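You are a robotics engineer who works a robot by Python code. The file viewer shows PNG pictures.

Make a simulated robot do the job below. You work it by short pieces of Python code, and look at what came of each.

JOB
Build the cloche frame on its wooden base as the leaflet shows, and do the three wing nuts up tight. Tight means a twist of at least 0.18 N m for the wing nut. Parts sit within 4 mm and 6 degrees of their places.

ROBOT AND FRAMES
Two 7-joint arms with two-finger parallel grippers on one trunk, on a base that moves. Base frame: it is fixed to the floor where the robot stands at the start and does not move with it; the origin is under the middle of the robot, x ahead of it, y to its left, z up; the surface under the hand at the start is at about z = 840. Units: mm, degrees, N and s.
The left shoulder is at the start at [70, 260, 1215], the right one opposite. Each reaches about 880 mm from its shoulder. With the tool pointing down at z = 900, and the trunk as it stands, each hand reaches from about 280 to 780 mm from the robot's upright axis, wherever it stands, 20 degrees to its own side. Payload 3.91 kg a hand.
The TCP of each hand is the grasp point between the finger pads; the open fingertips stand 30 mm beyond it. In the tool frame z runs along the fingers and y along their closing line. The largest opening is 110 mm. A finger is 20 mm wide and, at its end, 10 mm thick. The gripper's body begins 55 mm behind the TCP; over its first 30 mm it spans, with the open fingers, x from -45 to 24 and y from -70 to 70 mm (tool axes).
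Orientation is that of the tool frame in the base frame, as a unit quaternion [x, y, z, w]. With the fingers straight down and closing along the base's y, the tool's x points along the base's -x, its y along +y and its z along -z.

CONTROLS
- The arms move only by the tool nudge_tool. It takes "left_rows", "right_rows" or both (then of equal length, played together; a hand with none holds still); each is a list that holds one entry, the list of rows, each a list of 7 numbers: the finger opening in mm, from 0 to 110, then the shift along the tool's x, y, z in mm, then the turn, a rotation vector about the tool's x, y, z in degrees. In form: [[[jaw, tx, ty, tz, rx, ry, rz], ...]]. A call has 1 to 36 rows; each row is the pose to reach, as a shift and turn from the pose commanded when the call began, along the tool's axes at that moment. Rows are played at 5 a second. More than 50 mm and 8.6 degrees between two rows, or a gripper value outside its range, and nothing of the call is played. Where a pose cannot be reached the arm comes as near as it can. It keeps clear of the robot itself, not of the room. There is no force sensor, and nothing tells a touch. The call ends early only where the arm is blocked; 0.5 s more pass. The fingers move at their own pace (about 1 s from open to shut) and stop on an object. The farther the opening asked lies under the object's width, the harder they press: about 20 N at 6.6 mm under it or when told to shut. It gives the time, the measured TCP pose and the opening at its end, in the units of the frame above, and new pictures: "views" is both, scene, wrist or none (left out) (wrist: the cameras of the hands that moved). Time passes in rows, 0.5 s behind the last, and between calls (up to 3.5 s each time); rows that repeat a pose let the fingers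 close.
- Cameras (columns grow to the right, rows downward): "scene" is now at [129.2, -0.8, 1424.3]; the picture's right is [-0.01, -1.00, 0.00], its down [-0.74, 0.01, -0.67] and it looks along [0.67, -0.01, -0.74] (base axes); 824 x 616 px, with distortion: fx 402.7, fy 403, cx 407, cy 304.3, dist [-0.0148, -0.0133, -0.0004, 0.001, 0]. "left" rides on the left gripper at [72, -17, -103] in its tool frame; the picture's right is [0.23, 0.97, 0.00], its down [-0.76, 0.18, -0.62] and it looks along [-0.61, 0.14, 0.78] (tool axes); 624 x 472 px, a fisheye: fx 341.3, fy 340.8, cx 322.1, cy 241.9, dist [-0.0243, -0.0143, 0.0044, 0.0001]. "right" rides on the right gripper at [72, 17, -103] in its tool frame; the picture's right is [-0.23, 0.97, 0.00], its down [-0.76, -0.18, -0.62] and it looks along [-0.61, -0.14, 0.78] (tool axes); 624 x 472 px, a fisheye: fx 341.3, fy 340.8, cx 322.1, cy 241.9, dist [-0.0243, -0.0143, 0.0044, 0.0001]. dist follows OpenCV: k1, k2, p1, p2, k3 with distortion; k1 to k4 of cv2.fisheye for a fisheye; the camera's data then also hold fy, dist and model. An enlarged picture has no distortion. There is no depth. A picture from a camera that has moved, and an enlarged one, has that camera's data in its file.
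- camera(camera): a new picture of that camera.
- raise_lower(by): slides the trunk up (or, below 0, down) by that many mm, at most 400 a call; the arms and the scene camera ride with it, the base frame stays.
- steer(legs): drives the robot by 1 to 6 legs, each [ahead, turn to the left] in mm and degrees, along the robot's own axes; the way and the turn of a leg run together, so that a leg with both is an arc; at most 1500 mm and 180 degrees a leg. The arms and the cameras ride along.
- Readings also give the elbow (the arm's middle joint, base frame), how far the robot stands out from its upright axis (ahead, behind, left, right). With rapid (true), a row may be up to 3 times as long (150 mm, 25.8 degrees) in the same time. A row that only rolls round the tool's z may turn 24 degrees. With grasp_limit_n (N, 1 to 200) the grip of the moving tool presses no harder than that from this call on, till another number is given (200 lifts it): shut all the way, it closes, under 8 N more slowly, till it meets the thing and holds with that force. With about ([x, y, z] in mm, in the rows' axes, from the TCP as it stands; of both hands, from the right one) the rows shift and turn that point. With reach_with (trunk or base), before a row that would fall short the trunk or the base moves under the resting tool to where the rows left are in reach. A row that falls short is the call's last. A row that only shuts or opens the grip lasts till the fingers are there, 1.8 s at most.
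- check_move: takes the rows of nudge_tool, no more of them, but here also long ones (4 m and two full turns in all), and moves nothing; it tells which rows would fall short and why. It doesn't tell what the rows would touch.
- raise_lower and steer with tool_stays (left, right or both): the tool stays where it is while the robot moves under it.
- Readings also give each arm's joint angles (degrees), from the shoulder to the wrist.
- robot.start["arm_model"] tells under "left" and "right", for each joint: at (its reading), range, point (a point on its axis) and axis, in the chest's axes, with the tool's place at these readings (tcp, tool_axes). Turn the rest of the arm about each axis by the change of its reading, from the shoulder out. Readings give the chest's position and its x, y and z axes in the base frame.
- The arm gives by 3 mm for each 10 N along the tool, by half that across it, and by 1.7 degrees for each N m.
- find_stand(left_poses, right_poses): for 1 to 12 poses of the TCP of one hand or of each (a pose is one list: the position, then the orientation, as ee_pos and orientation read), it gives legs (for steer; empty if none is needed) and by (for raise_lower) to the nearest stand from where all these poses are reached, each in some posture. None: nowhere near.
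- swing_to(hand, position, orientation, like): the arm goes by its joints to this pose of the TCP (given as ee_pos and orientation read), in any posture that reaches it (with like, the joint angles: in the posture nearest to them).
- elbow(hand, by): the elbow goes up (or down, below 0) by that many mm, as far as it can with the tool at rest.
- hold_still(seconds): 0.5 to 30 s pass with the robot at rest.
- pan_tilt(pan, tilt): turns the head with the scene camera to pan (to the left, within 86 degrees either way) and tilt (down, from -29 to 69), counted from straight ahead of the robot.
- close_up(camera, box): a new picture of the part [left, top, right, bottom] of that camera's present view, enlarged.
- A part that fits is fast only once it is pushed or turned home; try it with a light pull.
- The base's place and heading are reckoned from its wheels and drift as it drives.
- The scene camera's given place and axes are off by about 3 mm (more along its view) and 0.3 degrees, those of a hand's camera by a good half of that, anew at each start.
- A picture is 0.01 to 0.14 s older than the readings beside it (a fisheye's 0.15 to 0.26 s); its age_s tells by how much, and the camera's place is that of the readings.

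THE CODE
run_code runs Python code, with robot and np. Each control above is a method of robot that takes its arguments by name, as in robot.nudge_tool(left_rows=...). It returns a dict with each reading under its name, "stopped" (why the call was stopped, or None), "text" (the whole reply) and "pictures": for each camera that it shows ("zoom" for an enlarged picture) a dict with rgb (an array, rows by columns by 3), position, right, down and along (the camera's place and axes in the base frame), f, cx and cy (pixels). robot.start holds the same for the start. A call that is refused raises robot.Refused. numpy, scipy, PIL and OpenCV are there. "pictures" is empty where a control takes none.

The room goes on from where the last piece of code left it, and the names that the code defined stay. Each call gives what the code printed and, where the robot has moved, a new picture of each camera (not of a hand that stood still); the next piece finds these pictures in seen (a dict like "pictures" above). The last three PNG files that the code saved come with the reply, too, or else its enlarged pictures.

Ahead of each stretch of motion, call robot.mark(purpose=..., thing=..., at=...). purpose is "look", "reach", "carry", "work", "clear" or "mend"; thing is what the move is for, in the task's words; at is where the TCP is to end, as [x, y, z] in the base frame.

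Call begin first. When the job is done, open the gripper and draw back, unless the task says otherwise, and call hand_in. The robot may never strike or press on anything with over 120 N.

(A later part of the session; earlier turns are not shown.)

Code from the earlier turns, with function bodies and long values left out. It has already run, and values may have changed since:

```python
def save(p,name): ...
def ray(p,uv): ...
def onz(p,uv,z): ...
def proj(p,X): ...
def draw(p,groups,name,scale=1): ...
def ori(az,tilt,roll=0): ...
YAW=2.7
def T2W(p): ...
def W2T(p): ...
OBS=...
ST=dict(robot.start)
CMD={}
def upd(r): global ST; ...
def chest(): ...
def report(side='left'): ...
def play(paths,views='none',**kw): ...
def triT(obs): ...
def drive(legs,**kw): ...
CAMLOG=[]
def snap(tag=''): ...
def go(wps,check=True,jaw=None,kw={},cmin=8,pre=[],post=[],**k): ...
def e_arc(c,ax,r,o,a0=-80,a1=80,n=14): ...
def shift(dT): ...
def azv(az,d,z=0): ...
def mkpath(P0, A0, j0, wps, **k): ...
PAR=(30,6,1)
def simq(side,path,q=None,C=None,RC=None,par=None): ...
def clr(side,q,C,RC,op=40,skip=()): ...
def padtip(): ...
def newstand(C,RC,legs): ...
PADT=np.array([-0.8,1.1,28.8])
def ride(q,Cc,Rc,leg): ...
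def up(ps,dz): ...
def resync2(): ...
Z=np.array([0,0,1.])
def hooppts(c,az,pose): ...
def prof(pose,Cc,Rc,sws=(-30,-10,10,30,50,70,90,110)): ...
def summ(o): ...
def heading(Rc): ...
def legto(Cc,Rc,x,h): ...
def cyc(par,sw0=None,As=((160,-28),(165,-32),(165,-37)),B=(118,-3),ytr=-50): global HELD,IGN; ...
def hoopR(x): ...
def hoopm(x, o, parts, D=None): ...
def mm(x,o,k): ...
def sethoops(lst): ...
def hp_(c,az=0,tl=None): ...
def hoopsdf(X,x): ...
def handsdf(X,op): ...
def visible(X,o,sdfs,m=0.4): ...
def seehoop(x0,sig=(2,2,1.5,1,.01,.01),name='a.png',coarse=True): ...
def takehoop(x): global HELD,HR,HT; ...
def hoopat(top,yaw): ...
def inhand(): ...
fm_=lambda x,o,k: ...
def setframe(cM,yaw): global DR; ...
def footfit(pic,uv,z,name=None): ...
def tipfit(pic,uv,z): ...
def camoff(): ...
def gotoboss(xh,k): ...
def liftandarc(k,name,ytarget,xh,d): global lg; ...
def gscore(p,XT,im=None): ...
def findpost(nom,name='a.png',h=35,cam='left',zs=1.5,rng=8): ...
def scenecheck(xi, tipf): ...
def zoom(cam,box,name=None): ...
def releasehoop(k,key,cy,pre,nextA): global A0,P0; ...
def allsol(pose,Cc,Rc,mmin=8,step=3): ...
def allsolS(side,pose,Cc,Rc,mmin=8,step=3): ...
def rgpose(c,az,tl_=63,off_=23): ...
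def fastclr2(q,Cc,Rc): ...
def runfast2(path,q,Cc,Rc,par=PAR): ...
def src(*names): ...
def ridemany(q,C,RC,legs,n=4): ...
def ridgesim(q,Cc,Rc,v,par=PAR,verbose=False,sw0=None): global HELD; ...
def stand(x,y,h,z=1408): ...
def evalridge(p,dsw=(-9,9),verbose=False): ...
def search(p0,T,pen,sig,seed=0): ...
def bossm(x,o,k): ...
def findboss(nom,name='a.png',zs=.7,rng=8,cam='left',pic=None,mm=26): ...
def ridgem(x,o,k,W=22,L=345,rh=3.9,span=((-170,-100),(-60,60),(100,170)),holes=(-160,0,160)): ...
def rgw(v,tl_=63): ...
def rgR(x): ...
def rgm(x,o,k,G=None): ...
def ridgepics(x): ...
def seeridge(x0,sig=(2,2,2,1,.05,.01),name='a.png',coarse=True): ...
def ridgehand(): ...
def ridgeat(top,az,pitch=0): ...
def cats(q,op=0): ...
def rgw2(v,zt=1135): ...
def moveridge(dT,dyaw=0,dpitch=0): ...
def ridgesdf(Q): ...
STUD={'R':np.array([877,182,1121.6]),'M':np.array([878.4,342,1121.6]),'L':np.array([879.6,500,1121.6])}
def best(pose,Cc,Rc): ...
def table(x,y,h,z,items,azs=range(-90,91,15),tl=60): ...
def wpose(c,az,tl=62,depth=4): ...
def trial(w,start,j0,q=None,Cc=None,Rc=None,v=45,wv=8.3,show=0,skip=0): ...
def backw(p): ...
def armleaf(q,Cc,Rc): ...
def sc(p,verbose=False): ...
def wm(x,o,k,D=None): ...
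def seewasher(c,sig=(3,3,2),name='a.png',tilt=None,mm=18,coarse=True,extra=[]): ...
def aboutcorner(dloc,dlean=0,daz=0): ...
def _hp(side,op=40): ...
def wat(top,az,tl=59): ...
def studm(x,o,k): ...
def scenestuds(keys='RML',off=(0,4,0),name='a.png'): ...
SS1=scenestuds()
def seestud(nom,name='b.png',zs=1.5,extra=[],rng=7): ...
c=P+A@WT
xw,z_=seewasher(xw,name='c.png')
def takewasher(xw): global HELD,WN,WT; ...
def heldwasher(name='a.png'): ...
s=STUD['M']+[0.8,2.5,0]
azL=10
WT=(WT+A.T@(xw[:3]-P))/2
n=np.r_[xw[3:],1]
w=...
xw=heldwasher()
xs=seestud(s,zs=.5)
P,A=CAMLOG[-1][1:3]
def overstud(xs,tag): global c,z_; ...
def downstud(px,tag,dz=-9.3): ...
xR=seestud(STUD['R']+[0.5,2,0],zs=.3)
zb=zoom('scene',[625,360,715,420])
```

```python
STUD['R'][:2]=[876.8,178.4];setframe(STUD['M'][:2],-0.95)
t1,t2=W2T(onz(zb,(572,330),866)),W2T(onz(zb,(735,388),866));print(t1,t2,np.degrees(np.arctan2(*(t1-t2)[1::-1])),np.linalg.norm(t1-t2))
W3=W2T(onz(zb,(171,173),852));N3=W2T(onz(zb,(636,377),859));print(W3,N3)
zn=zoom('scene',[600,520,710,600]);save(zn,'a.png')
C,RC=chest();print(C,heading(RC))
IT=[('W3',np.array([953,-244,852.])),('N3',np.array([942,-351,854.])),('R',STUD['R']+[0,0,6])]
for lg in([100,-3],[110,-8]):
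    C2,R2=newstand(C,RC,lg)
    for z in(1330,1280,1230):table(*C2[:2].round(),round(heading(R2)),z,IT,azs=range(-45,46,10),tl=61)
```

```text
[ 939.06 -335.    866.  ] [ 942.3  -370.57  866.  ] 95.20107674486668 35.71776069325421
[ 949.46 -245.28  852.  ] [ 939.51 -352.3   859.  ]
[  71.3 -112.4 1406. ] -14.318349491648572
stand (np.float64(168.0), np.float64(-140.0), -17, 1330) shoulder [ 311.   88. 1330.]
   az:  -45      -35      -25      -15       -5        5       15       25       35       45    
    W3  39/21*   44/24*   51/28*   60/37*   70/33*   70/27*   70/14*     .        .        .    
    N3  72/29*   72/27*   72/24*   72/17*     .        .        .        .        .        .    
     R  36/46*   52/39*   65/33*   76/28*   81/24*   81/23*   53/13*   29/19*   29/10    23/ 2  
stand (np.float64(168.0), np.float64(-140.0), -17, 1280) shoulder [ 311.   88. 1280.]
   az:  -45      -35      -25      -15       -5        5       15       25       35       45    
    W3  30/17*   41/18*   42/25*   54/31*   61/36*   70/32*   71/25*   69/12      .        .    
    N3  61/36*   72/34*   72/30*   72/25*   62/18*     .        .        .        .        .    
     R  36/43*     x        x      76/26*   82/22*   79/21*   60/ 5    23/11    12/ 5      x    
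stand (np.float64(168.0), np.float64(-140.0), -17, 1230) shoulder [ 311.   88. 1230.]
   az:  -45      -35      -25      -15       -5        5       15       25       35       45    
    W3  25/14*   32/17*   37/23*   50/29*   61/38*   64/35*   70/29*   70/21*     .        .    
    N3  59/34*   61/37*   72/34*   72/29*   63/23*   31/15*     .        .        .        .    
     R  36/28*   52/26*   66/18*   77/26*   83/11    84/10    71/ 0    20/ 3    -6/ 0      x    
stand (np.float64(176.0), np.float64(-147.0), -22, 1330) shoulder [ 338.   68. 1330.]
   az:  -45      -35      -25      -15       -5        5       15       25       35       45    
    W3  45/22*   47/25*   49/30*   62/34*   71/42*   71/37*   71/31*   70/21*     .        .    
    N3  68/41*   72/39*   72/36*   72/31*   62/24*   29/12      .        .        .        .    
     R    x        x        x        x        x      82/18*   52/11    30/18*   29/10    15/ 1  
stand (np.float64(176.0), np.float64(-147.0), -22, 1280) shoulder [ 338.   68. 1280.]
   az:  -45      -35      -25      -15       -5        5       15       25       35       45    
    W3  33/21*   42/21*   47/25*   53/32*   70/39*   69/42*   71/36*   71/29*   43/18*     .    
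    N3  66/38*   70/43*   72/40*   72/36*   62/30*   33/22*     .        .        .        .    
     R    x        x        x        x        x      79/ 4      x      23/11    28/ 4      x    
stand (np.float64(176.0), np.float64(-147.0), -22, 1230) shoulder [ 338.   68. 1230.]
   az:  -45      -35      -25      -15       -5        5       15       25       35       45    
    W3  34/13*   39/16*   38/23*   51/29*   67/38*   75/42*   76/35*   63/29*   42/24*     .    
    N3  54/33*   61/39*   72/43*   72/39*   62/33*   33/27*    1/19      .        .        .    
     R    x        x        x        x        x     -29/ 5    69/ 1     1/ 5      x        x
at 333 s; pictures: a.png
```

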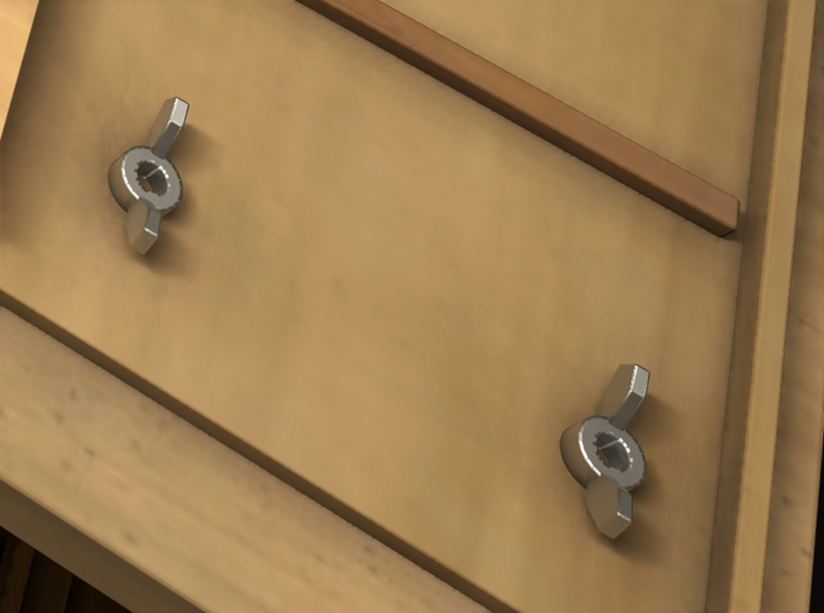

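```python
OBS['bat1']=([888,-252,840],[900,-38,860]);OBS['bat2']=([716,-252,840],[728,-38,860])
for i,y_ in enumerate((-287,-332,-379)):OBS['peg%d'%i]=([903,y_-4,840],[913,y_+4,863])
P0,A0=CMD['left'];HELD=None
W3n=np.array([952,-244,852.]);N3n=np.array([942,-351,850.])
def npose(base,az,tl=62,h=2,back=3):
    A=ori(az+YAW,tl,180);return T2W(np.array(base,float)+azv(az,back,h))-A@(PADT-[10,0,0]),A
def backpose(pose,Cc,Rc,C2,R2):return Rc@R2.T@(pose[0]-C2)+Cc,Rc@R2.T@pose[1]
for lg,zt in(([103,-3],1290),([103,0],1280)):
    C2,R2=newstand(C,RC,lg);C3=np.r_[C2[:2],zt];pw=npose(W3n-[0,0,2],-10,56,0,.4);pre=backpose(up(pw,36),C,RC,C3,R2);print(C3.round(),heading(R2),W2T(pre[0]+pre[1]@PADT))
    w=[(P0+T2W(azv(10,-22,10)),A0,33,.6),(*wat([836,250,1128],6),33),(*wat([828,110,1125],2),33),(*pre,33)]
    pth,res=trial(w,(P0,A0),33,skip=1)
    for o in res:
        q=o[-1][0];print('  ride',ride(q,C,RC,lg)[3],clr('left',q,C3,R2,33));s=STUD['R']
        p1=mkpath(*up(pw,36),33,[(*pw,33),(*up(pw,30),33),(*wat([860,-40,1050],-6,57),33),(*wat([842,110,1127],-4),33),(*wat(s+azv(-4,-23,6),-4),33),(*wat(s+[0,0,-5],-4),33)],v=40,blend=10)
        pn=npose(N3n,-8);p2=mkpath(*p1[-1][1:],33,[(*wat(s+azv(-4,-23,6),-4),33),(*wat([845,100,1125],-4),33),(*wat([870,-120,1000],-6,60),33),(*up(pn,35),48),(*pn,48)],v=40,blend=10)
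        for par in(PAR,'th'):
            o1=simq('left',p1,q,C3,R2,par);o2=simq('left',p2,o1[-1][0],C3,R2,par);print('     ',summ(o1[3:-3]),o1[-1][0].round(),'|',summ(o2[2:]),o2[-1][0].round())
```

```text
[ 170. -140. 1290.] -17.318349491648572 [ 864.14 -170.63 1010.29]
   15 12fing/ridge e0 j4:39 dq7 sw1 [ 66.  19. -92.  67. -17. -55. -70.]
   15 12fing/ridge e0 j4:39 dq7 sw3 [ 67.  19. -93.  67. -18. -54. -68.]
  ride (65.0, 'elb', 'shelf') (27.5, 'elb', 'leaf')
      -2up/leaf e0 j5:0 dq25 sw5 [ 74.  86. -74. 119. -43. -41. -60.] | 9fing/peg2 e0 j5:5 dq15 sw29 [  68.   -8. -116.   31.  -19.  -44.  -47.]
      -1elb/leaf e0 j5:0 dq17 sw2 [ 58.  85. -56. 119. -44. -41. -61.] | 9fing/peg2 e0 j5:2 dq15 sw17 [  66.   -6. -108.   33.  -13.  -46.  -58.]
  ride (61.5, 'elb', 'shelf') (28.8, 'elb', 'leaf')
      -1up/leaf e0 j5:0 dq20 sw5 [ 74.  86. -74. 119. -43. -41. -60.] | 9fing/peg2 e0 j5:5 dq15 sw29 [  68.   -8. -116.   31.  -19.  -44.  -47.]
      8elb/leaf e0 j5:0 dq15 sw2 [ 58.  85. -56. 119. -44. -41. -61.] | 9fing/peg2 e0 j5:2 dq15 sw17 [  66.   -6. -108.   33.  -13.  -46.  -58.]
[ 171. -138. 1280.] -14.318349491648572 [ 859.35 -214.9  1020.29]
   16 12fing/ridge e0 j2:37 dq7 sw0 [ 67.  15. -91.  64. -18. -53. -71.]
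   16 12fing/ridge e0 j2:37 dq7 sw2 [ 68.  14. -93.  63. -19. -53. -69.]
  ride (73.8, 'elb', 'shelf') (29.1, 'elb', 'leaf')
      -2fore/leaf e0 j5:0 dq25 sw4 [ 78.  80. -74. 118. -48. -41. -58.] | 9fing/peg2 e0 j5:6 dq17 sw35 [  66.  -14. -114.   21.  -17.  -39.  -52.]
      -1elb/leaf e0 j5:0 dq15 sw0 [ 62.  79. -55. 117. -51. -42. -60.] | 9fing/peg2 e0 j5:2 dq16 sw15 [  65.  -12. -105.   24.  -11.  -42.  -64.]
  ride (71.1, 'elb', 'shelf') (30.1, 'elb', 'leaf')
      -2fore/leaf e0 j5:0 dq20 sw4 [ 78.  80. -74. 118. -48. -41. -58.] | 9fing/peg2 e0 j5:6 dq17 sw35 [  66.  -14. -114.   21.  -17.  -39.  -52.]
      3elb/leaf e0 j5:0 dq14 sw0 [ 62.  79. -55. 117. -51. -42. -60.] | 9fing/peg2 e0 j5:2 dq16 sw15 [  65.  -12. -105.   24.  -11.  -42.  -64.]
at 333 s; pictures: none, as the robot has not moved
```

```python
lg=[103,-3];C2,R2=newstand(C,RC,lg);C4=np.r_[C2[:2],1408]
for zt in(1330,):
    C3=np.r_[C2[:2],zt];pw=npose(W3n-[0,0,2],-10,56,0,.4);pre=backpose(up(pw,36),C,RC,C3,R2);print(W2T(pre[0]+pre[1]@PADT))
    w=[(P0+T2W(azv(10,-22,10)),A0,33,.6),(*wat([836,250,1128],6),33),(*wat([828,110,1125],2),33),(*pre,33)]
    pth,res=trial(w,(P0,A0),33,skip=1)
    for o in res:
        q=o[-1][0];print('  ride',ride(q,C,RC,lg)[3],clr('left',q,C3,R2,33));s=STUD['R']
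        for par in(PAR,'th'):
            o0=simq('left',mkpath(*up(pw,36),33,[(*pw,33),(*up(pw,10),33)],v=15),q,C3,R2,par)
            p1=mkpath(*up(pw,10+1408-zt),33,[(*wat([860,-20,1070],-4,57),33),(*wat([842,110,1127],0),33),(*wat(s+azv(0,-23,6),0),33),(*wat(s+[0,0,-5],0),33)],v=40,blend=10)
            o1=simq('left',p1,o0[-1][0],C4,R2,par);pn=npose(N3n,-6)
            p2=mkpath(*p1[-1][1:],33,[(*wat(s+azv(0,-23,6),0),33),(*wat([845,100,1125],0),33),(*up(pn,40+130),48)],v=40,blend=10);o2=simq('left',p2,o1[-1][0],C4,R2,par)
            o3=simq('left',mkpath(*up(pn,40),48,[(*pn,48)],v=12),o2[-1][0],np.r_[C2[:2],1278],R2,par)
            print('     ',summ(o0),'|',summ(o1[:-3]),o1[-1][0].round(),'|',summ(o2[2:]),'|',summ(o3),o3[-1][0].round())
```

```text
[ 864.14 -170.63  970.29]
   16 12fing/ridge e0 j4:39 dq8 sw2 [ 63.  17. -95.  60. -11. -51. -72.]
   16 12fing/ridge e0 j2:39 dq8 sw4 [ 64.  16. -96.  60. -11. -51. -70.]
  ride (76.7, 'elb', 'leaf') (36.9, 'elb', 'leaf')
      24body/bat1 e0 j2:37 dq2 sw3 | 17cam/shelf e0 j4:21 dq10 sw13 [ 60.  81. -86. 114.  -9. -49. -75.] | 16cam/shelf e0 j4:21 dq10 sw5 | 9fing/peg2 e0 j2:18 dq2 sw7 [  65.   -5. -101.   35.  -10.  -51.  -65.]
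      24body/bat1 e0 j2:37 dq2 sw3 | 17cam/shelf e0 j4:21 dq10 sw16 [ 70.  81. -97. 114.  -8. -49. -74.] | 16cam/shelf e0 j4:21 dq10 sw10 | 9fing/peg2 e0 j2:18 dq2 sw10 [  66.   -5. -103.   35.  -12.  -50.  -62.]
  ride (78.9, 'elb', 'shelf') (39.1, 'elb', 'leaf')
      24body/bat1 e0 j2:36 dq2 sw5 | 17cam/shelf e0 j4:21 dq10 sw14 [ 63.  82. -89. 114.  -9. -49. -75.] | 16cam/shelf e0 j4:21 dq11 sw7 | 9fing/peg2 e0 j2:18 dq2 sw9 [  65.   -5. -102.   35.  -11.  -50.  -64.]
      24body/bat1 e0 j2:36 dq2 sw5 | 17cam/shelf e0 j4:21 dq10 sw16 [  73.   81. -101.  114.   -7.  -49.  -74.] | 16cam/shelf e0 j4:21 dq10 sw11 | 9fing/peg2 e0 j2:17 dq2 sw12 [  66.   -5. -104.   35.  -13.  -50.  -60.]
at 333 s; pictures: none, as the robot has not moved
```

```python
robot.mark(purpose='clear',thing='second washer',at=w[0][0].round().tolist())
play({'left':[(33,P0,A0)]+mkpath(P0,A0,33,[(*w[0][:2],33)],v=16)});snap('W2 released')
z_=zoom('left',[270,130,370,230]);save(z_,'b.png')
robot.mark(purpose='reach',thing='third washer',at=pw[0].round().tolist())
go(w[1:],v=47,w=8.3,blend=15,cmin=8,jaw=33)
q=np.array(ST['left_joint angles']);C,RC=chest();print(ride(q,C,RC,lg)[3]);assert ride(q,C,RC,lg)[3][0]>40
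drive([lg]);resync2()
def trunk(by):
    z0=chest()[0][2];r=upd(robot.raise_lower(by=float(by)))
    for s_ in CMD:P,A=CMD[s_];CMD[s_]=(P+[0,0,by],A);report(s_)
    print(r['stopped'],'chest z',z0,'->',chest()[0][2])
snap('before lowering');print(padtip())
```

```text
t 334.5 left tipT [ 868.02  337.98 1127.15] err [ 0.32  1.22 -1.99] [-0.21, 0.17, -0.01] open 33.3 q [65.3, 75.6, -83.5, 88.4, -17.0, -35.4, -72.8] sw 14 clr (10.8, 'fing', 'ridge') cz 1406.0 stopped None
cam-cmd [ 0.52 -0.42 -2.42] [-0.17  0.1  -0.07] cam-meas [ 0.21 -1.64 -0.42] [ 0.04 -0.08 -0.06]
14 rows; sim end [ 63.  17. -95.  60. -11. -51. -73.] sw2 min (13.4, 'cam', 'shelf') every row is in reach
t 337.7 left tipT [ 865.42 -171.29  970.37] err [-0.31 -1.51  0.04] [-0.15, -0.1, -0.06] open 33.3 q [62.6, 16.0, -94.7, 59.2, -9.6, -50.7, -73.1] sw 2 clr (101.1, 'elb', 'leaf') cz 1408.9 stopped None
(77.9, 'elb', 'leaf')
t 339.6 left tipT [ 959.69 -245.59  970.55] err [-3.37 -1.93  0.24] [-0.13, -0.05, 0.32] open 33.3 q [62.6, 16.0, -94.4, 59.2, -10.0, -50.6, -73.2] sw 2 clr (80.1, 'fing', 'wall') cz 1408.8 stopped None
t 339.6 right tipT [ 373.22 -740.7  1127.9 ] err [-2.67  0.08  0.8 ] [-0.03, -0.11, 0.21] open 110.1 q [127.2, 69.3, -136.7, 116.8, -74.4, 6.1, 133.1] sw 30 clr (366.6, 'w6', 'shelf') cz 1408.8 stopped None
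None [171.2, -137.4, -17.2] [168.0, -137.6, 1408.8] [[0.9552, -0.2959, 0.0014], [0.2959, 0.9552, -0.0001], [-0.0013, 0.0005, 1.0]]
resync by [-3.4  -1.45  0.63]
cam-cmd [-0.04  0.48  0.39] [ 0.01 -0.04 -0.06] cam-meas [-0.07  0.96  0.77] [ 0.02 -0.08 -0.12]
[ 958.02 -245.51  971.36]
at 340 s; pictures: scene, right, left, b.png
```

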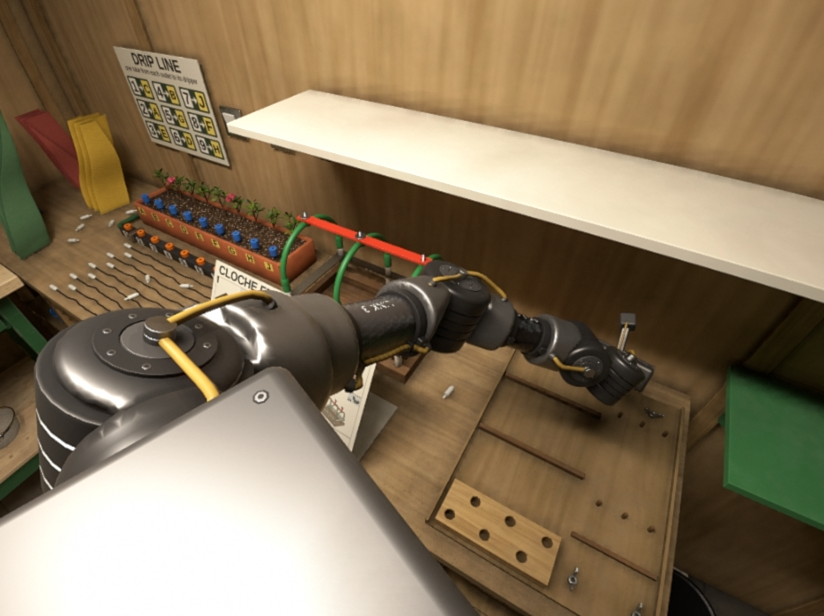

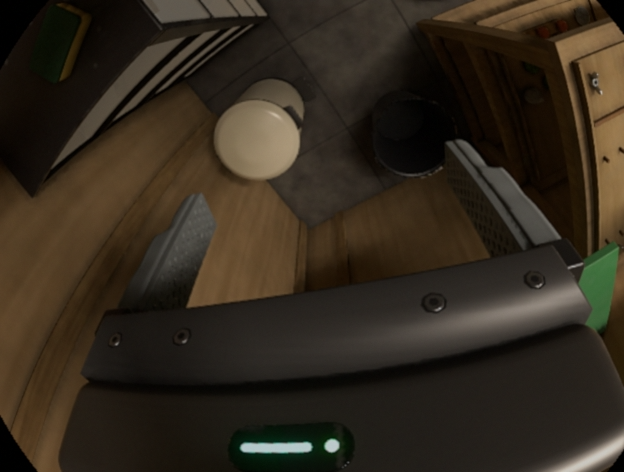

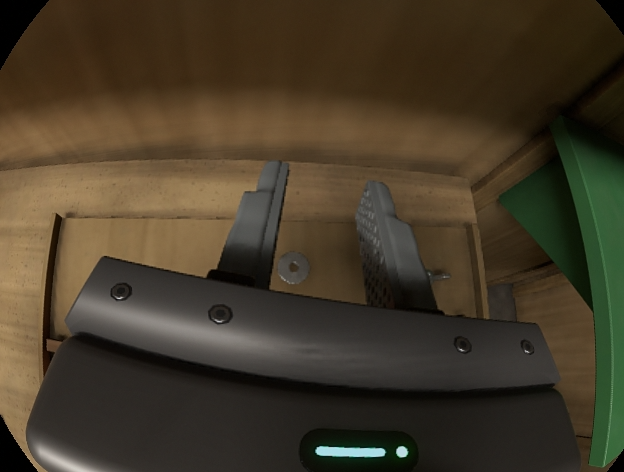

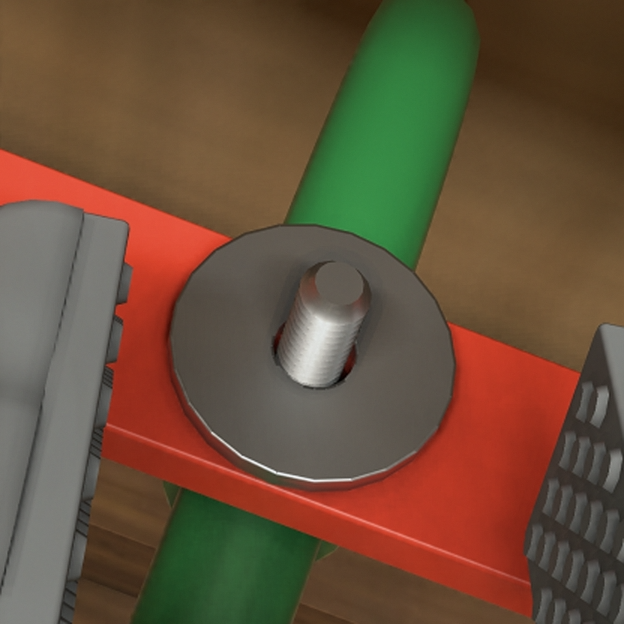

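```python
pl=CAMLOG[-1][-1];xa,za_=seewasher(onz(pl,(293,267),852),sig=(3,3,5),name='b.png');Pa=CAMLOG[-1][1]
q=np.array(ST['left_joint angles']);C,RC=chest();print(clr('left',q,C-[0,0,80],RC,33),clr('right',np.array(ST['right_joint angles']),C-[0,0,130],RC,110))
trunk(-80);snap('over W3');xw,z_=seewasher(np.r_[xa[:2],852],sig=(3,3,5));print(triT([(za_,proj(za_,xa)),(z_,proj(z_,xw))]))
```

```text
fit n 54 med 0.46 inl 0.89 sd [0.09 0.05 0.37]
  fit n 54 med 0.44 inl 1.00 sd [0.09 0.05 0.38]
washer top [ 947.45 -244.81  857.3 ] [] rel. to pad corner (ahead,left,up) [  -4.96   -1.12 -105.76]
(37.2, 'elb', 'leaf') (307.2, 'fing', 'rimN')
t 341.2 left tipT [ 960.49 -245.1   890.9 ] err [ 0.86 -0.02  0.01] [0.15, 0.13, 0.01] open 33.3 q [62.7, 16.1, -94.3, 59.5, -10.1, -50.8, -73.1] sw 2 clr (38.0, 'elb', 'leaf') cz 1328.1 stopped None
t 341.2 right tipT [ 374.32 -740.76 1048.4 ] err [-1.57  0.03  1.3 ] [-0.03, -0.11, 0.21] open 110.1 q [127.4, 69.2, -136.9, 116.7, -74.4, 6.2, 133.1] sw 30 clr (333.4, 'fing', 'rimN') cz 1328.1 stopped None
None chest z 1408.8 -> 1328.1
cam-cmd [-0.08  0.18  0.94] [ 0.02  0.02 -0.07] cam-meas [-0.94  0.2   0.92] [-0.13 -0.11 -0.08]
  fit n 54 med 0.50 inl 0.70 sd [0.07 0.03 0.19]
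  fit n 53 med 0.52 inl 0.74 sd [0.07 0.03 0.19]
washer top [ 951.37 -246.03  852.45] [] rel. to pad corner (ahead,left,up) [ -0.87  -1.34 -31.15]
(array([ 943.78, -242.45,  874.8 ]), array([0.33, 0.33]))
at 341 s; pictures: scene, right, left, b.png, a.png
```

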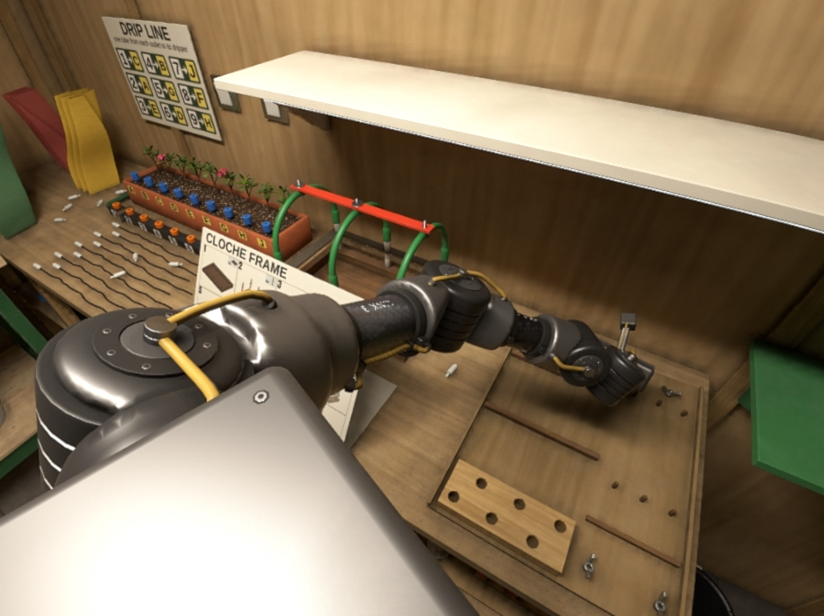

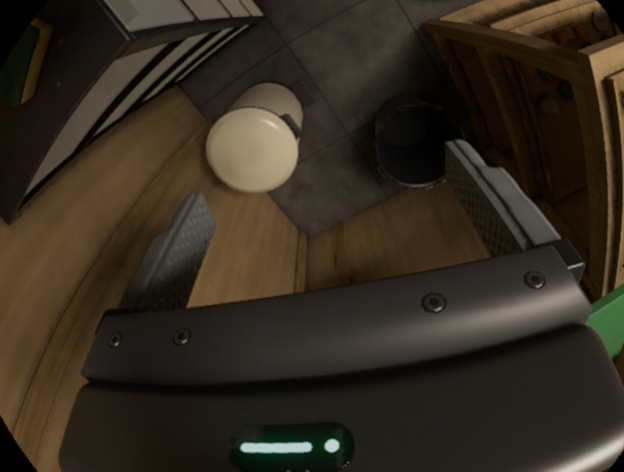

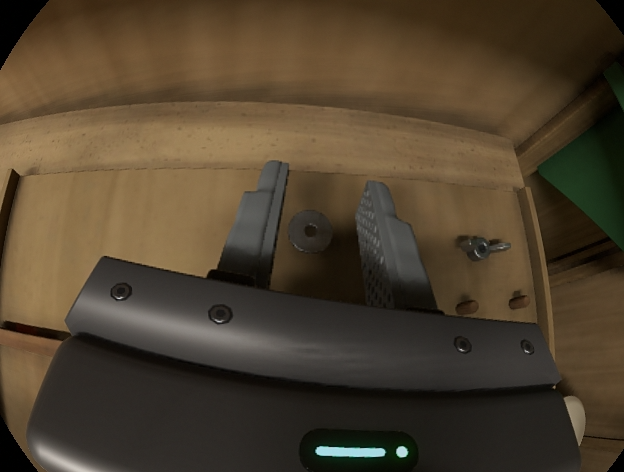

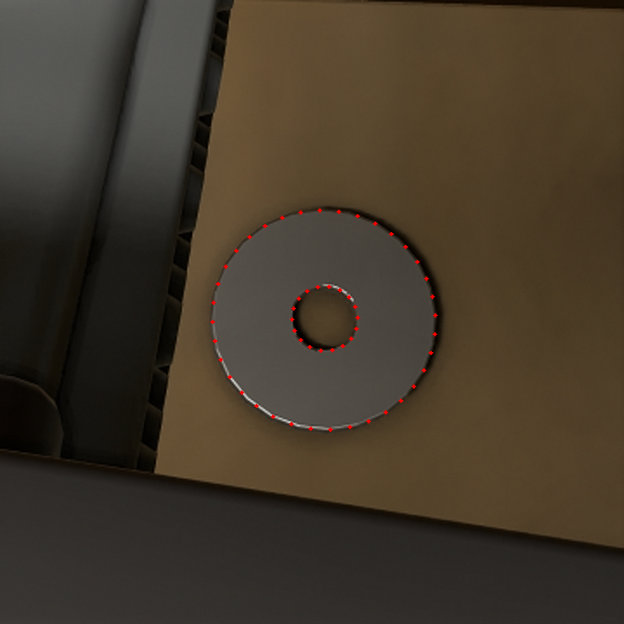

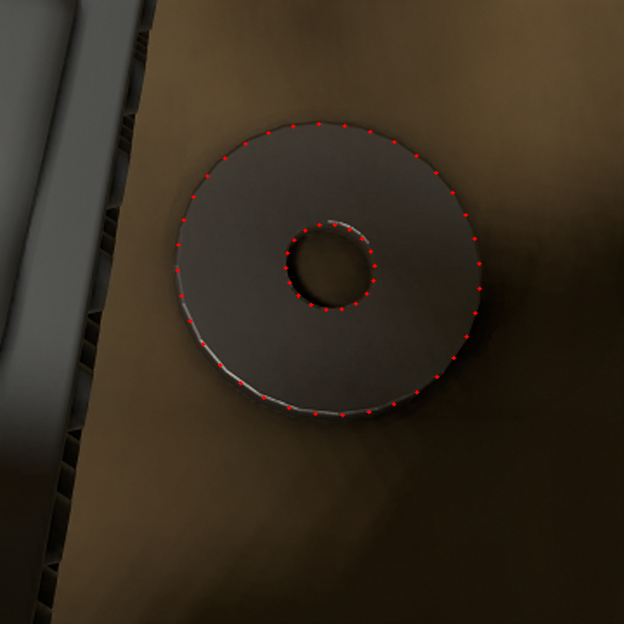

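```python
P1=aboutcorner([-0.4,-1.3,-30.3])
go([(*up(P1,14),33),(*up(P1,3),33,.6),(*P1,33,.12)],v=18,blend=3,cmin=-1);snap('astride W3');xw,z_=seewasher(xw,sig=(2,2,3));print(padtip())
```

```text
6 rows; sim end [ 61.  13. -97.  53.  -6. -47. -73.] sw3 min (21.6, 'fing', 'peg0') every row is in reach
t 342.7 left tipT [ 959.71 -246.66  859.  ] err [ 0.7  -0.37 -1.59] [0.15, 0.13, 0.01] open 33.3 q [60.5, 13.0, -97.0, 52.3, -6.2, -46.9, -73.5] sw 3 clr (19.8, 'fing', 'peg0') cz 1328.1 stopped None
cam-cmd [ 0.73 -0.1  -1.17] [ 0.18  0.08 -0.11] cam-meas [0.02 0.27 0.41] [ 0.03 -0.05 -0.12]
  fit n 54 med 0.50 inl 0.80 sd [0.05 0.03 0.13]
  fit n 54 med 0.46 inl 0.83 sd [0.06 0.03 0.14]
washer top [ 952.28 -246.56  850.9 ] [] rel. to pad corner (ahead,left,up) [-0.29 -0.32 -0.26]
[ 958.13 -247.27  859.44]
at 343 s; pictures: scene, left, a.png
```

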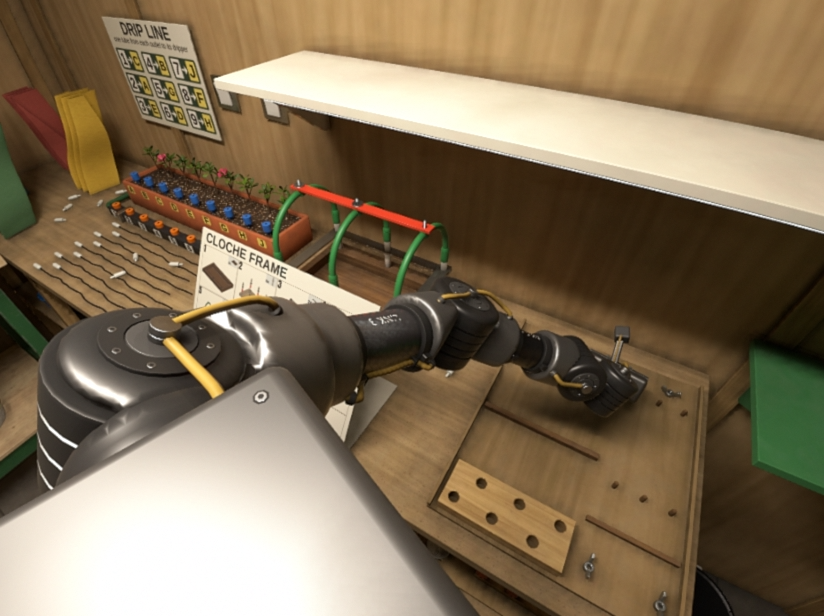

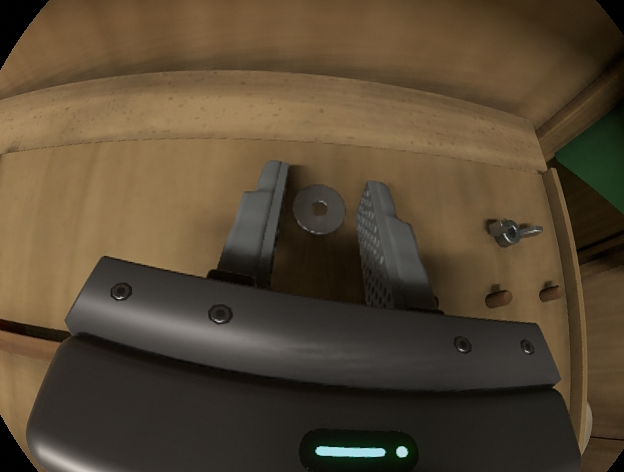

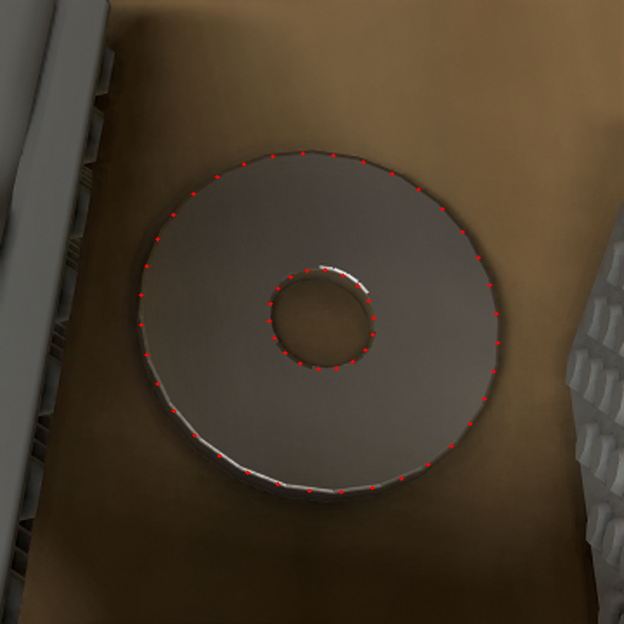

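```python
P,A=CAMLOG[-1][1:3];o=np.array(z_['position']);dv=np.array(ray(z_,(568,383))).ravel();ol=A.T@(o-P);dl=A.T@dv
for yy in(16.65+1.1,16.65+1.6,16.65+2.3):print(ol+dl*(yy-ol[1])/dl[1])
P1=aboutcorner([0.2,-0.2,-2.9]);go([(*P1,33)],v=1.5,cmin=-1);snap('W3 floor');xw,z_=seewasher(xw,sig=(2,2,3));print(padtip())
```

```text
[-9.26 17.75 23.79]
[-10.43  18.25  25.62]
[-12.08  18.95  28.18]
4 rows; sim end [ 60.  13. -97.  52.  -6. -47. -73.] sw3 min (19.7, 'fing', 'peg0') every row is in reach
t 343.7 left tipT [ 960.1  -246.03  858.39] err [0.87 0.55 0.61] [0.04, -0.06, -0.04] open 33.3 q [60.4, 12.7, -97.1, 51.7, -6.0, -46.6, -73.5] sw 3 clr (18.6, 'fing', 'peg0') cz 1328.2 stopped None
cam-cmd [ 1.37  0.22 -0.47] [ 0.08 -0.   -0.04] cam-meas [ 0.5  -0.32 -1.08] [ 0.04  0.06 -0.01]
  fit n 54 med 0.54 inl 0.78 sd [0.05 0.03 0.13]
  fit n 54 med 0.51 inl 0.78 sd [0.06 0.03 0.13]
washer top [ 952.86 -245.34  851.04] [] rel. to pad corner (ahead,left,up) [-0.75  0.77  2.04]
[ 958.97 -247.18  857.29]
at 344 s; pictures: scene, a.png
```

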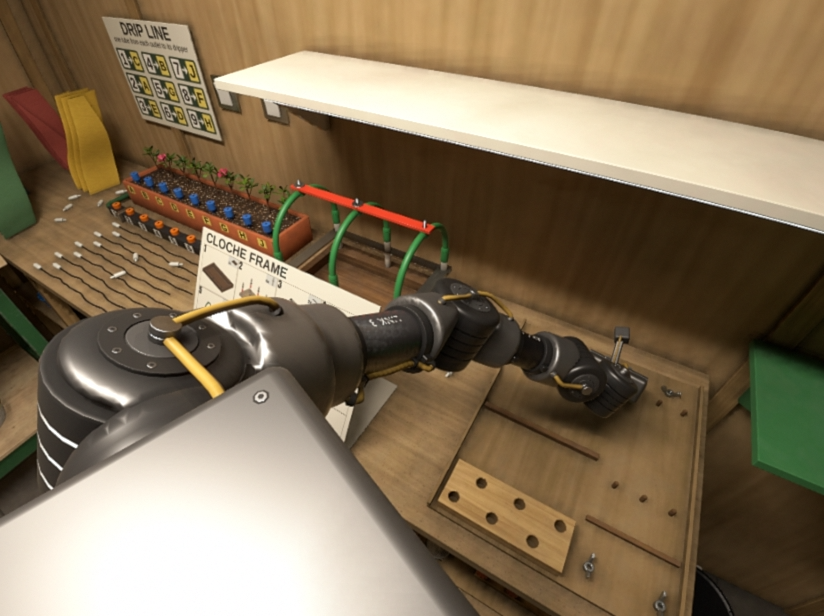

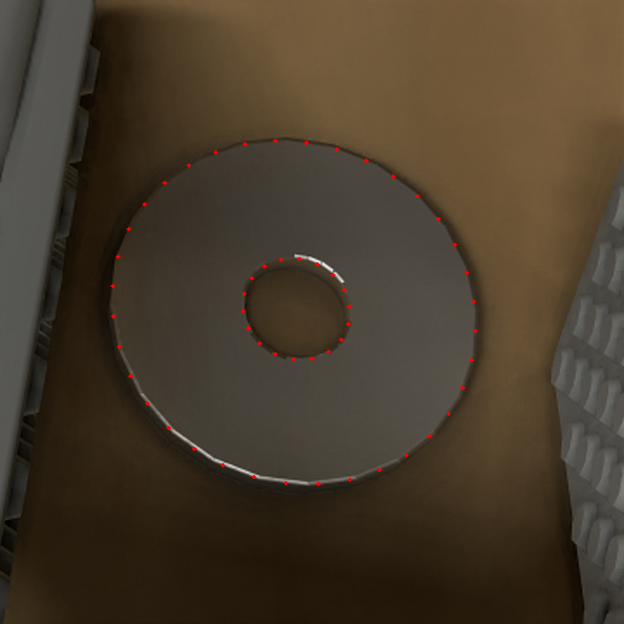

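```python
P1=aboutcorner([-0.1,0.4,-0.2]);play({'left':[(0,*P1)]},grasp_limit_n=10);snap('W3 gripped');xw,z_=seewasher(xw,sig=(2,2,3))
```

```text
t 344.7 left tipT [ 959.7  -246.06  858.49] err [0.5  0.05 0.91] [0.14, -0.07, 0.02] open 22.7 q [60.4, 12.8, -97.2, 51.9, -6.0, -46.8, -73.5] sw 3 clr (20.7, 'body', 'bat1') cz 1328.1 stopped None
cam-cmd [ 1.04 -0.16 -0.27] [ 0.13 -0.02 -0.05] cam-meas [ 0.54 -0.22 -1.19] [-0.    0.05 -0.07]
  fit n 41 med 0.59 inl 0.73 sd [0.07 0.04 0.17]
  fit n 40 med 0.55 inl 0.88 sd [0.07 0.04 0.17]
washer top [ 953.19 -246.18  850.7 ] [] rel. to pad corner (ahead,left,up) [0.07 0.01 1.71]
at 345 s; pictures: scene, left, a.png
```

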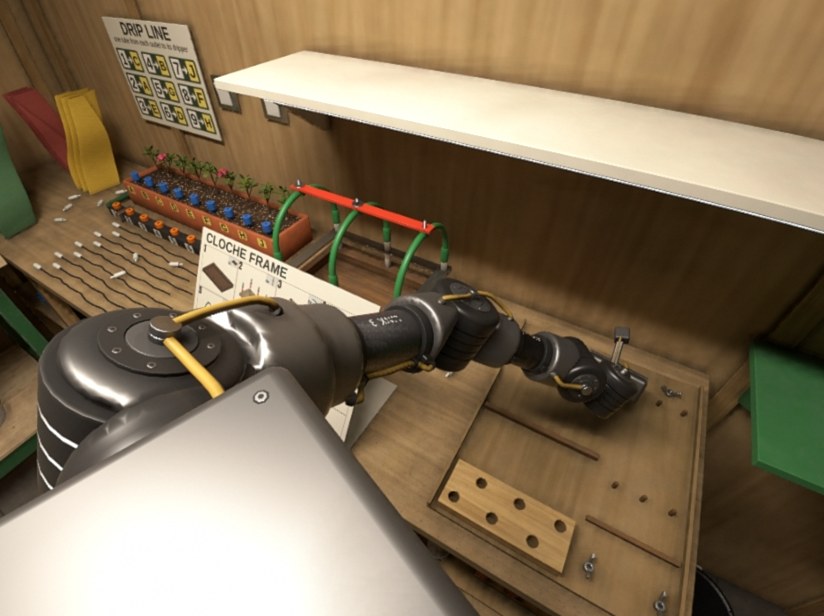

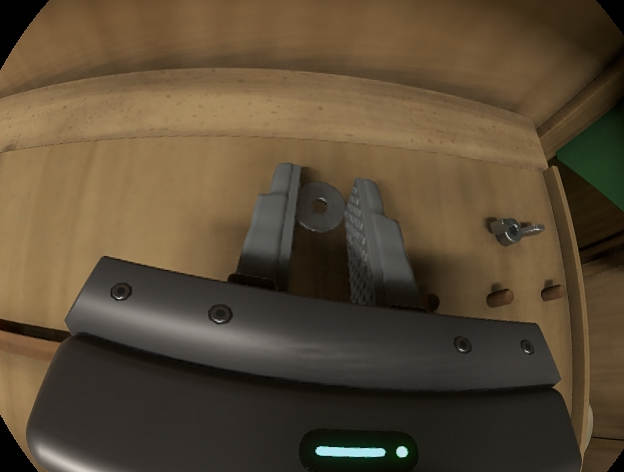

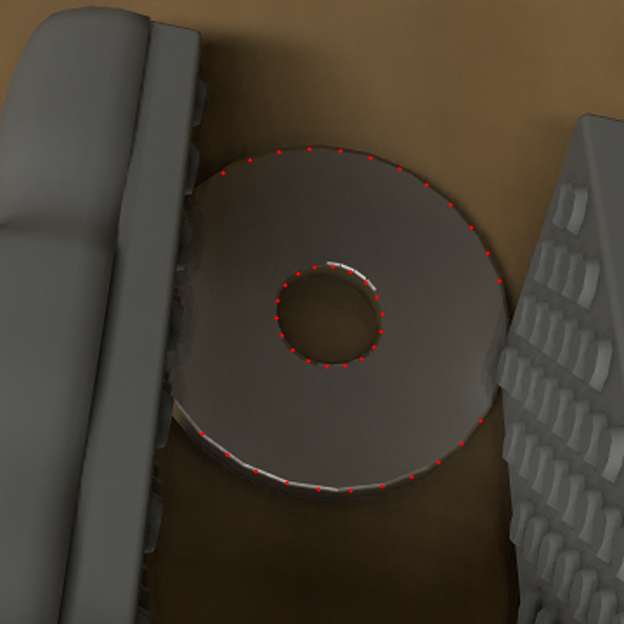

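```python
takewasher(xw);s=STUD['R']
robot.mark(purpose='carry',thing='third washer',at=wat(s,0)[0].round().tolist())
go([(*shift([0,0,11]),0)],v=5,cmin=0);snap('W3 lifted');xw=heldwasher()
```

```text
5 rows; sim end [ 61.  14. -96.  55.  -7. -48. -73.] sw2 min (21.6, 'body', 'bat1') every row is in reach
t 346.0 left tipT [ 959.44 -246.2   867.9 ] err [ 0.29 -0.14 -0.59] [0.25, 0.13, 0.06] open 22.4 q [61.1, 13.9, -96.4, 54.5, -7.2, -48.2, -73.4] sw 2 clr (27.0, 'body', 'bat1') cz 1328.1 stopped None
cam-cmd [ 0.24 -0.86 -0.31] [ 0.15  0.02 -0.01] cam-meas [-0.05 -0.72  0.27] [-0.1  -0.11 -0.07]
  fit n 41 med 0.57 inl 0.61 sd [0.18 0.08 0.44 0.01 0.01]
  fit n 40 med 0.46 inl 0.82 sd [0.21 0.1  0.5  0.01 0.01]
washer top [ 952.46 -246.83  861.81] [ 0.02 -0.01] rel. to pad corner (ahead,left,up) [0.15 0.05 1.87]
   shift in grip [ 0.18 -0.04 -0.03]
at 346 s; pictures: scene, left, a.png
```

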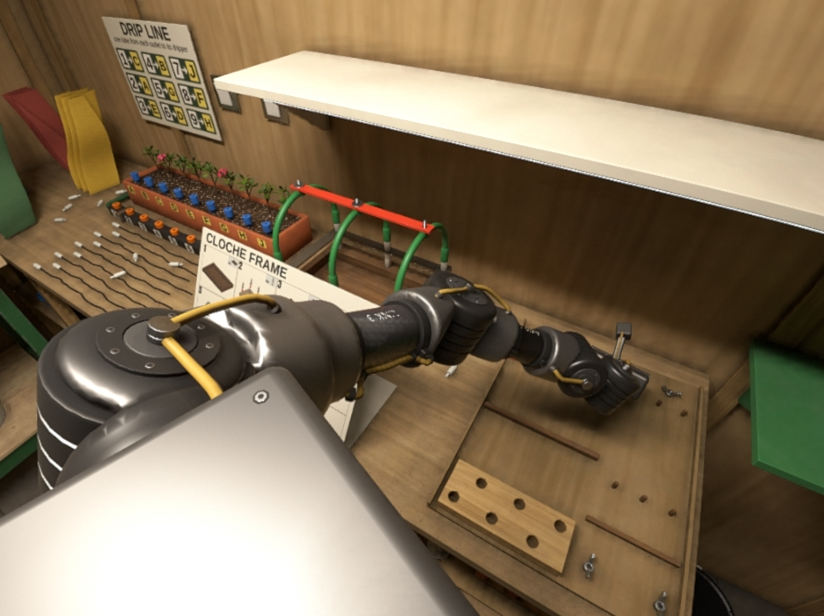

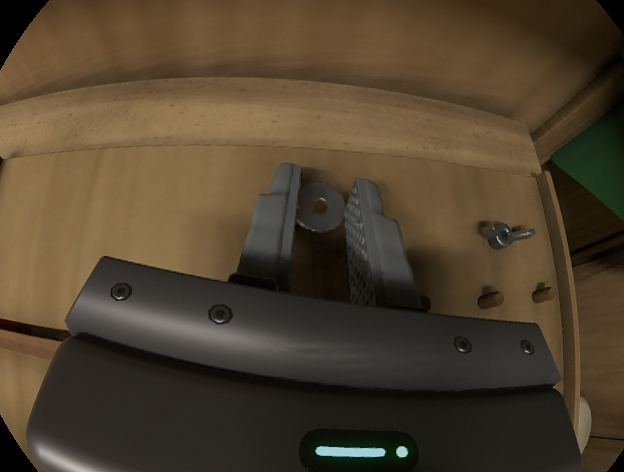

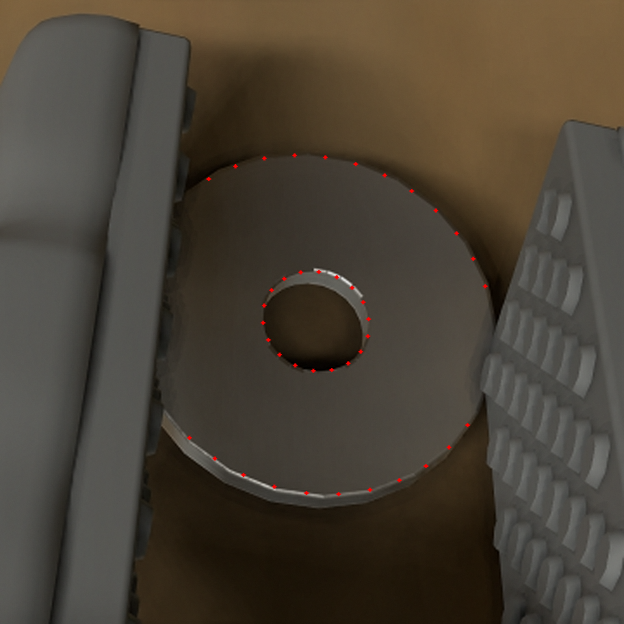

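```python
N3PIC=zoom('left',[470,200,540,270]);save(N3PIC,'c.png')
trunk(80);SS2=scenestuds('R',name='f2.png');print(SS2['R']-SS1['R'])
s=STUD['R']+(SS2['R']-SS1['R'])*.7;azL=0;TL=61.5
w=[(*wat([865,-25,1070],-4,58.5),0),(*wat([843,110,1126],0,TL),0),(*wat(s+azv(azL,-28,5.6)+[0,-2,0],azL,TL),0),(*wat(s+azv(azL,-23,5.6),azL,TL),0,.12)]
trial(w,CMD['left'],0,v=35)
go(w,v=35,w=8,blend=15,cmin=3);snap('W3 short of R');xw=heldwasher();xs=seestud(s,zs=.5);P,A=CAMLOG[-1][1:3];print('stud - washer',W2T(xs-(P+A@WT)))
```

```text
t 347.6 left tipT [ 959.88 -247.3   947.7 ] err [ 0.74 -1.16 -0.79] [0.2, 0.13, -0.09] open 22.4 q [61.1, 13.9, -96.5, 54.5, -7.2, -48.2, -73.3] sw 3 clr (79.7, 'fing', 'wall') cz 1408.3 stopped None
t 347.6 right tipT [ 374.09 -742.38 1125.6 ] err [-1.75 -1.67 -1.5 ] [0.1, -0.01, 0.21] open 110.1 q [127.2, 69.2, -136.8, 116.7, -74.4, 6.1, 133.1] sw 30 clr (362.9, 'w6', 'shelf') cz 1408.3 stopped None
None chest z 1328.1 -> 1408.3
  fit n 36 med 0.45 inl 0.72 sd [0.06 0.05 0.01]
[-0.67  0.87  0.  ]
   18 9held/hoopR e0 j4:20 dq9 sw18 [ 65.  85. -95. 120.   1. -53. -80.]
   18 9held/hoopR e0 j4:20 dq9 sw19 [  75.   85. -107.  120.    2.  -53.  -80.]
18 rows; sim end [ 65.  85. -95. 120.   1. -53. -80.] sw18 min (9.1, 'held', 'hoopR') every row is in reach
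t 351.4 left tipT [ 862.35  178.41 1135.21] err [ 2.76 -1.78  0.88] [0.2, 0.17, 0.09] open 22.4 q [61.4, 84.3, -91.3, 120.0, -0.4, -53.1, -79.8] sw 17 clr (6.9, 'held', 'hoopR') cz 1408.3 stopped None
cam-cmd [ 1.3  -0.88  0.42] [ 0.16  0.11 -0.04] cam-meas [-1.47  0.9  -0.46] [-0.05 -0.05 -0.13]
  fit n 41 med 0.55 inl 0.68 sd [0.2  0.05 0.35 0.01 0.01]
  fit n 41 med 0.44 inl 0.73 sd [0.19 0.05 0.34 0.01 0.01]
washer top [ 854.96  178.12 1127.01] [-0.1  -0.01] rel. to pad corner (ahead,left,up) [ 0.29 -0.05  1.14]
   shift in grip [-0.33  0.06  0.6 ]
  fit n 25 med 0.33 inl 0.80 sd [0.29 0.04 0.42]
stud tip [ 877.69  178.36 1121.3 ]
stud - washer [23.1   0.18 -6.28]
at 351 s; pictures: scene, right, left, f2.png, a.png, b.png
```

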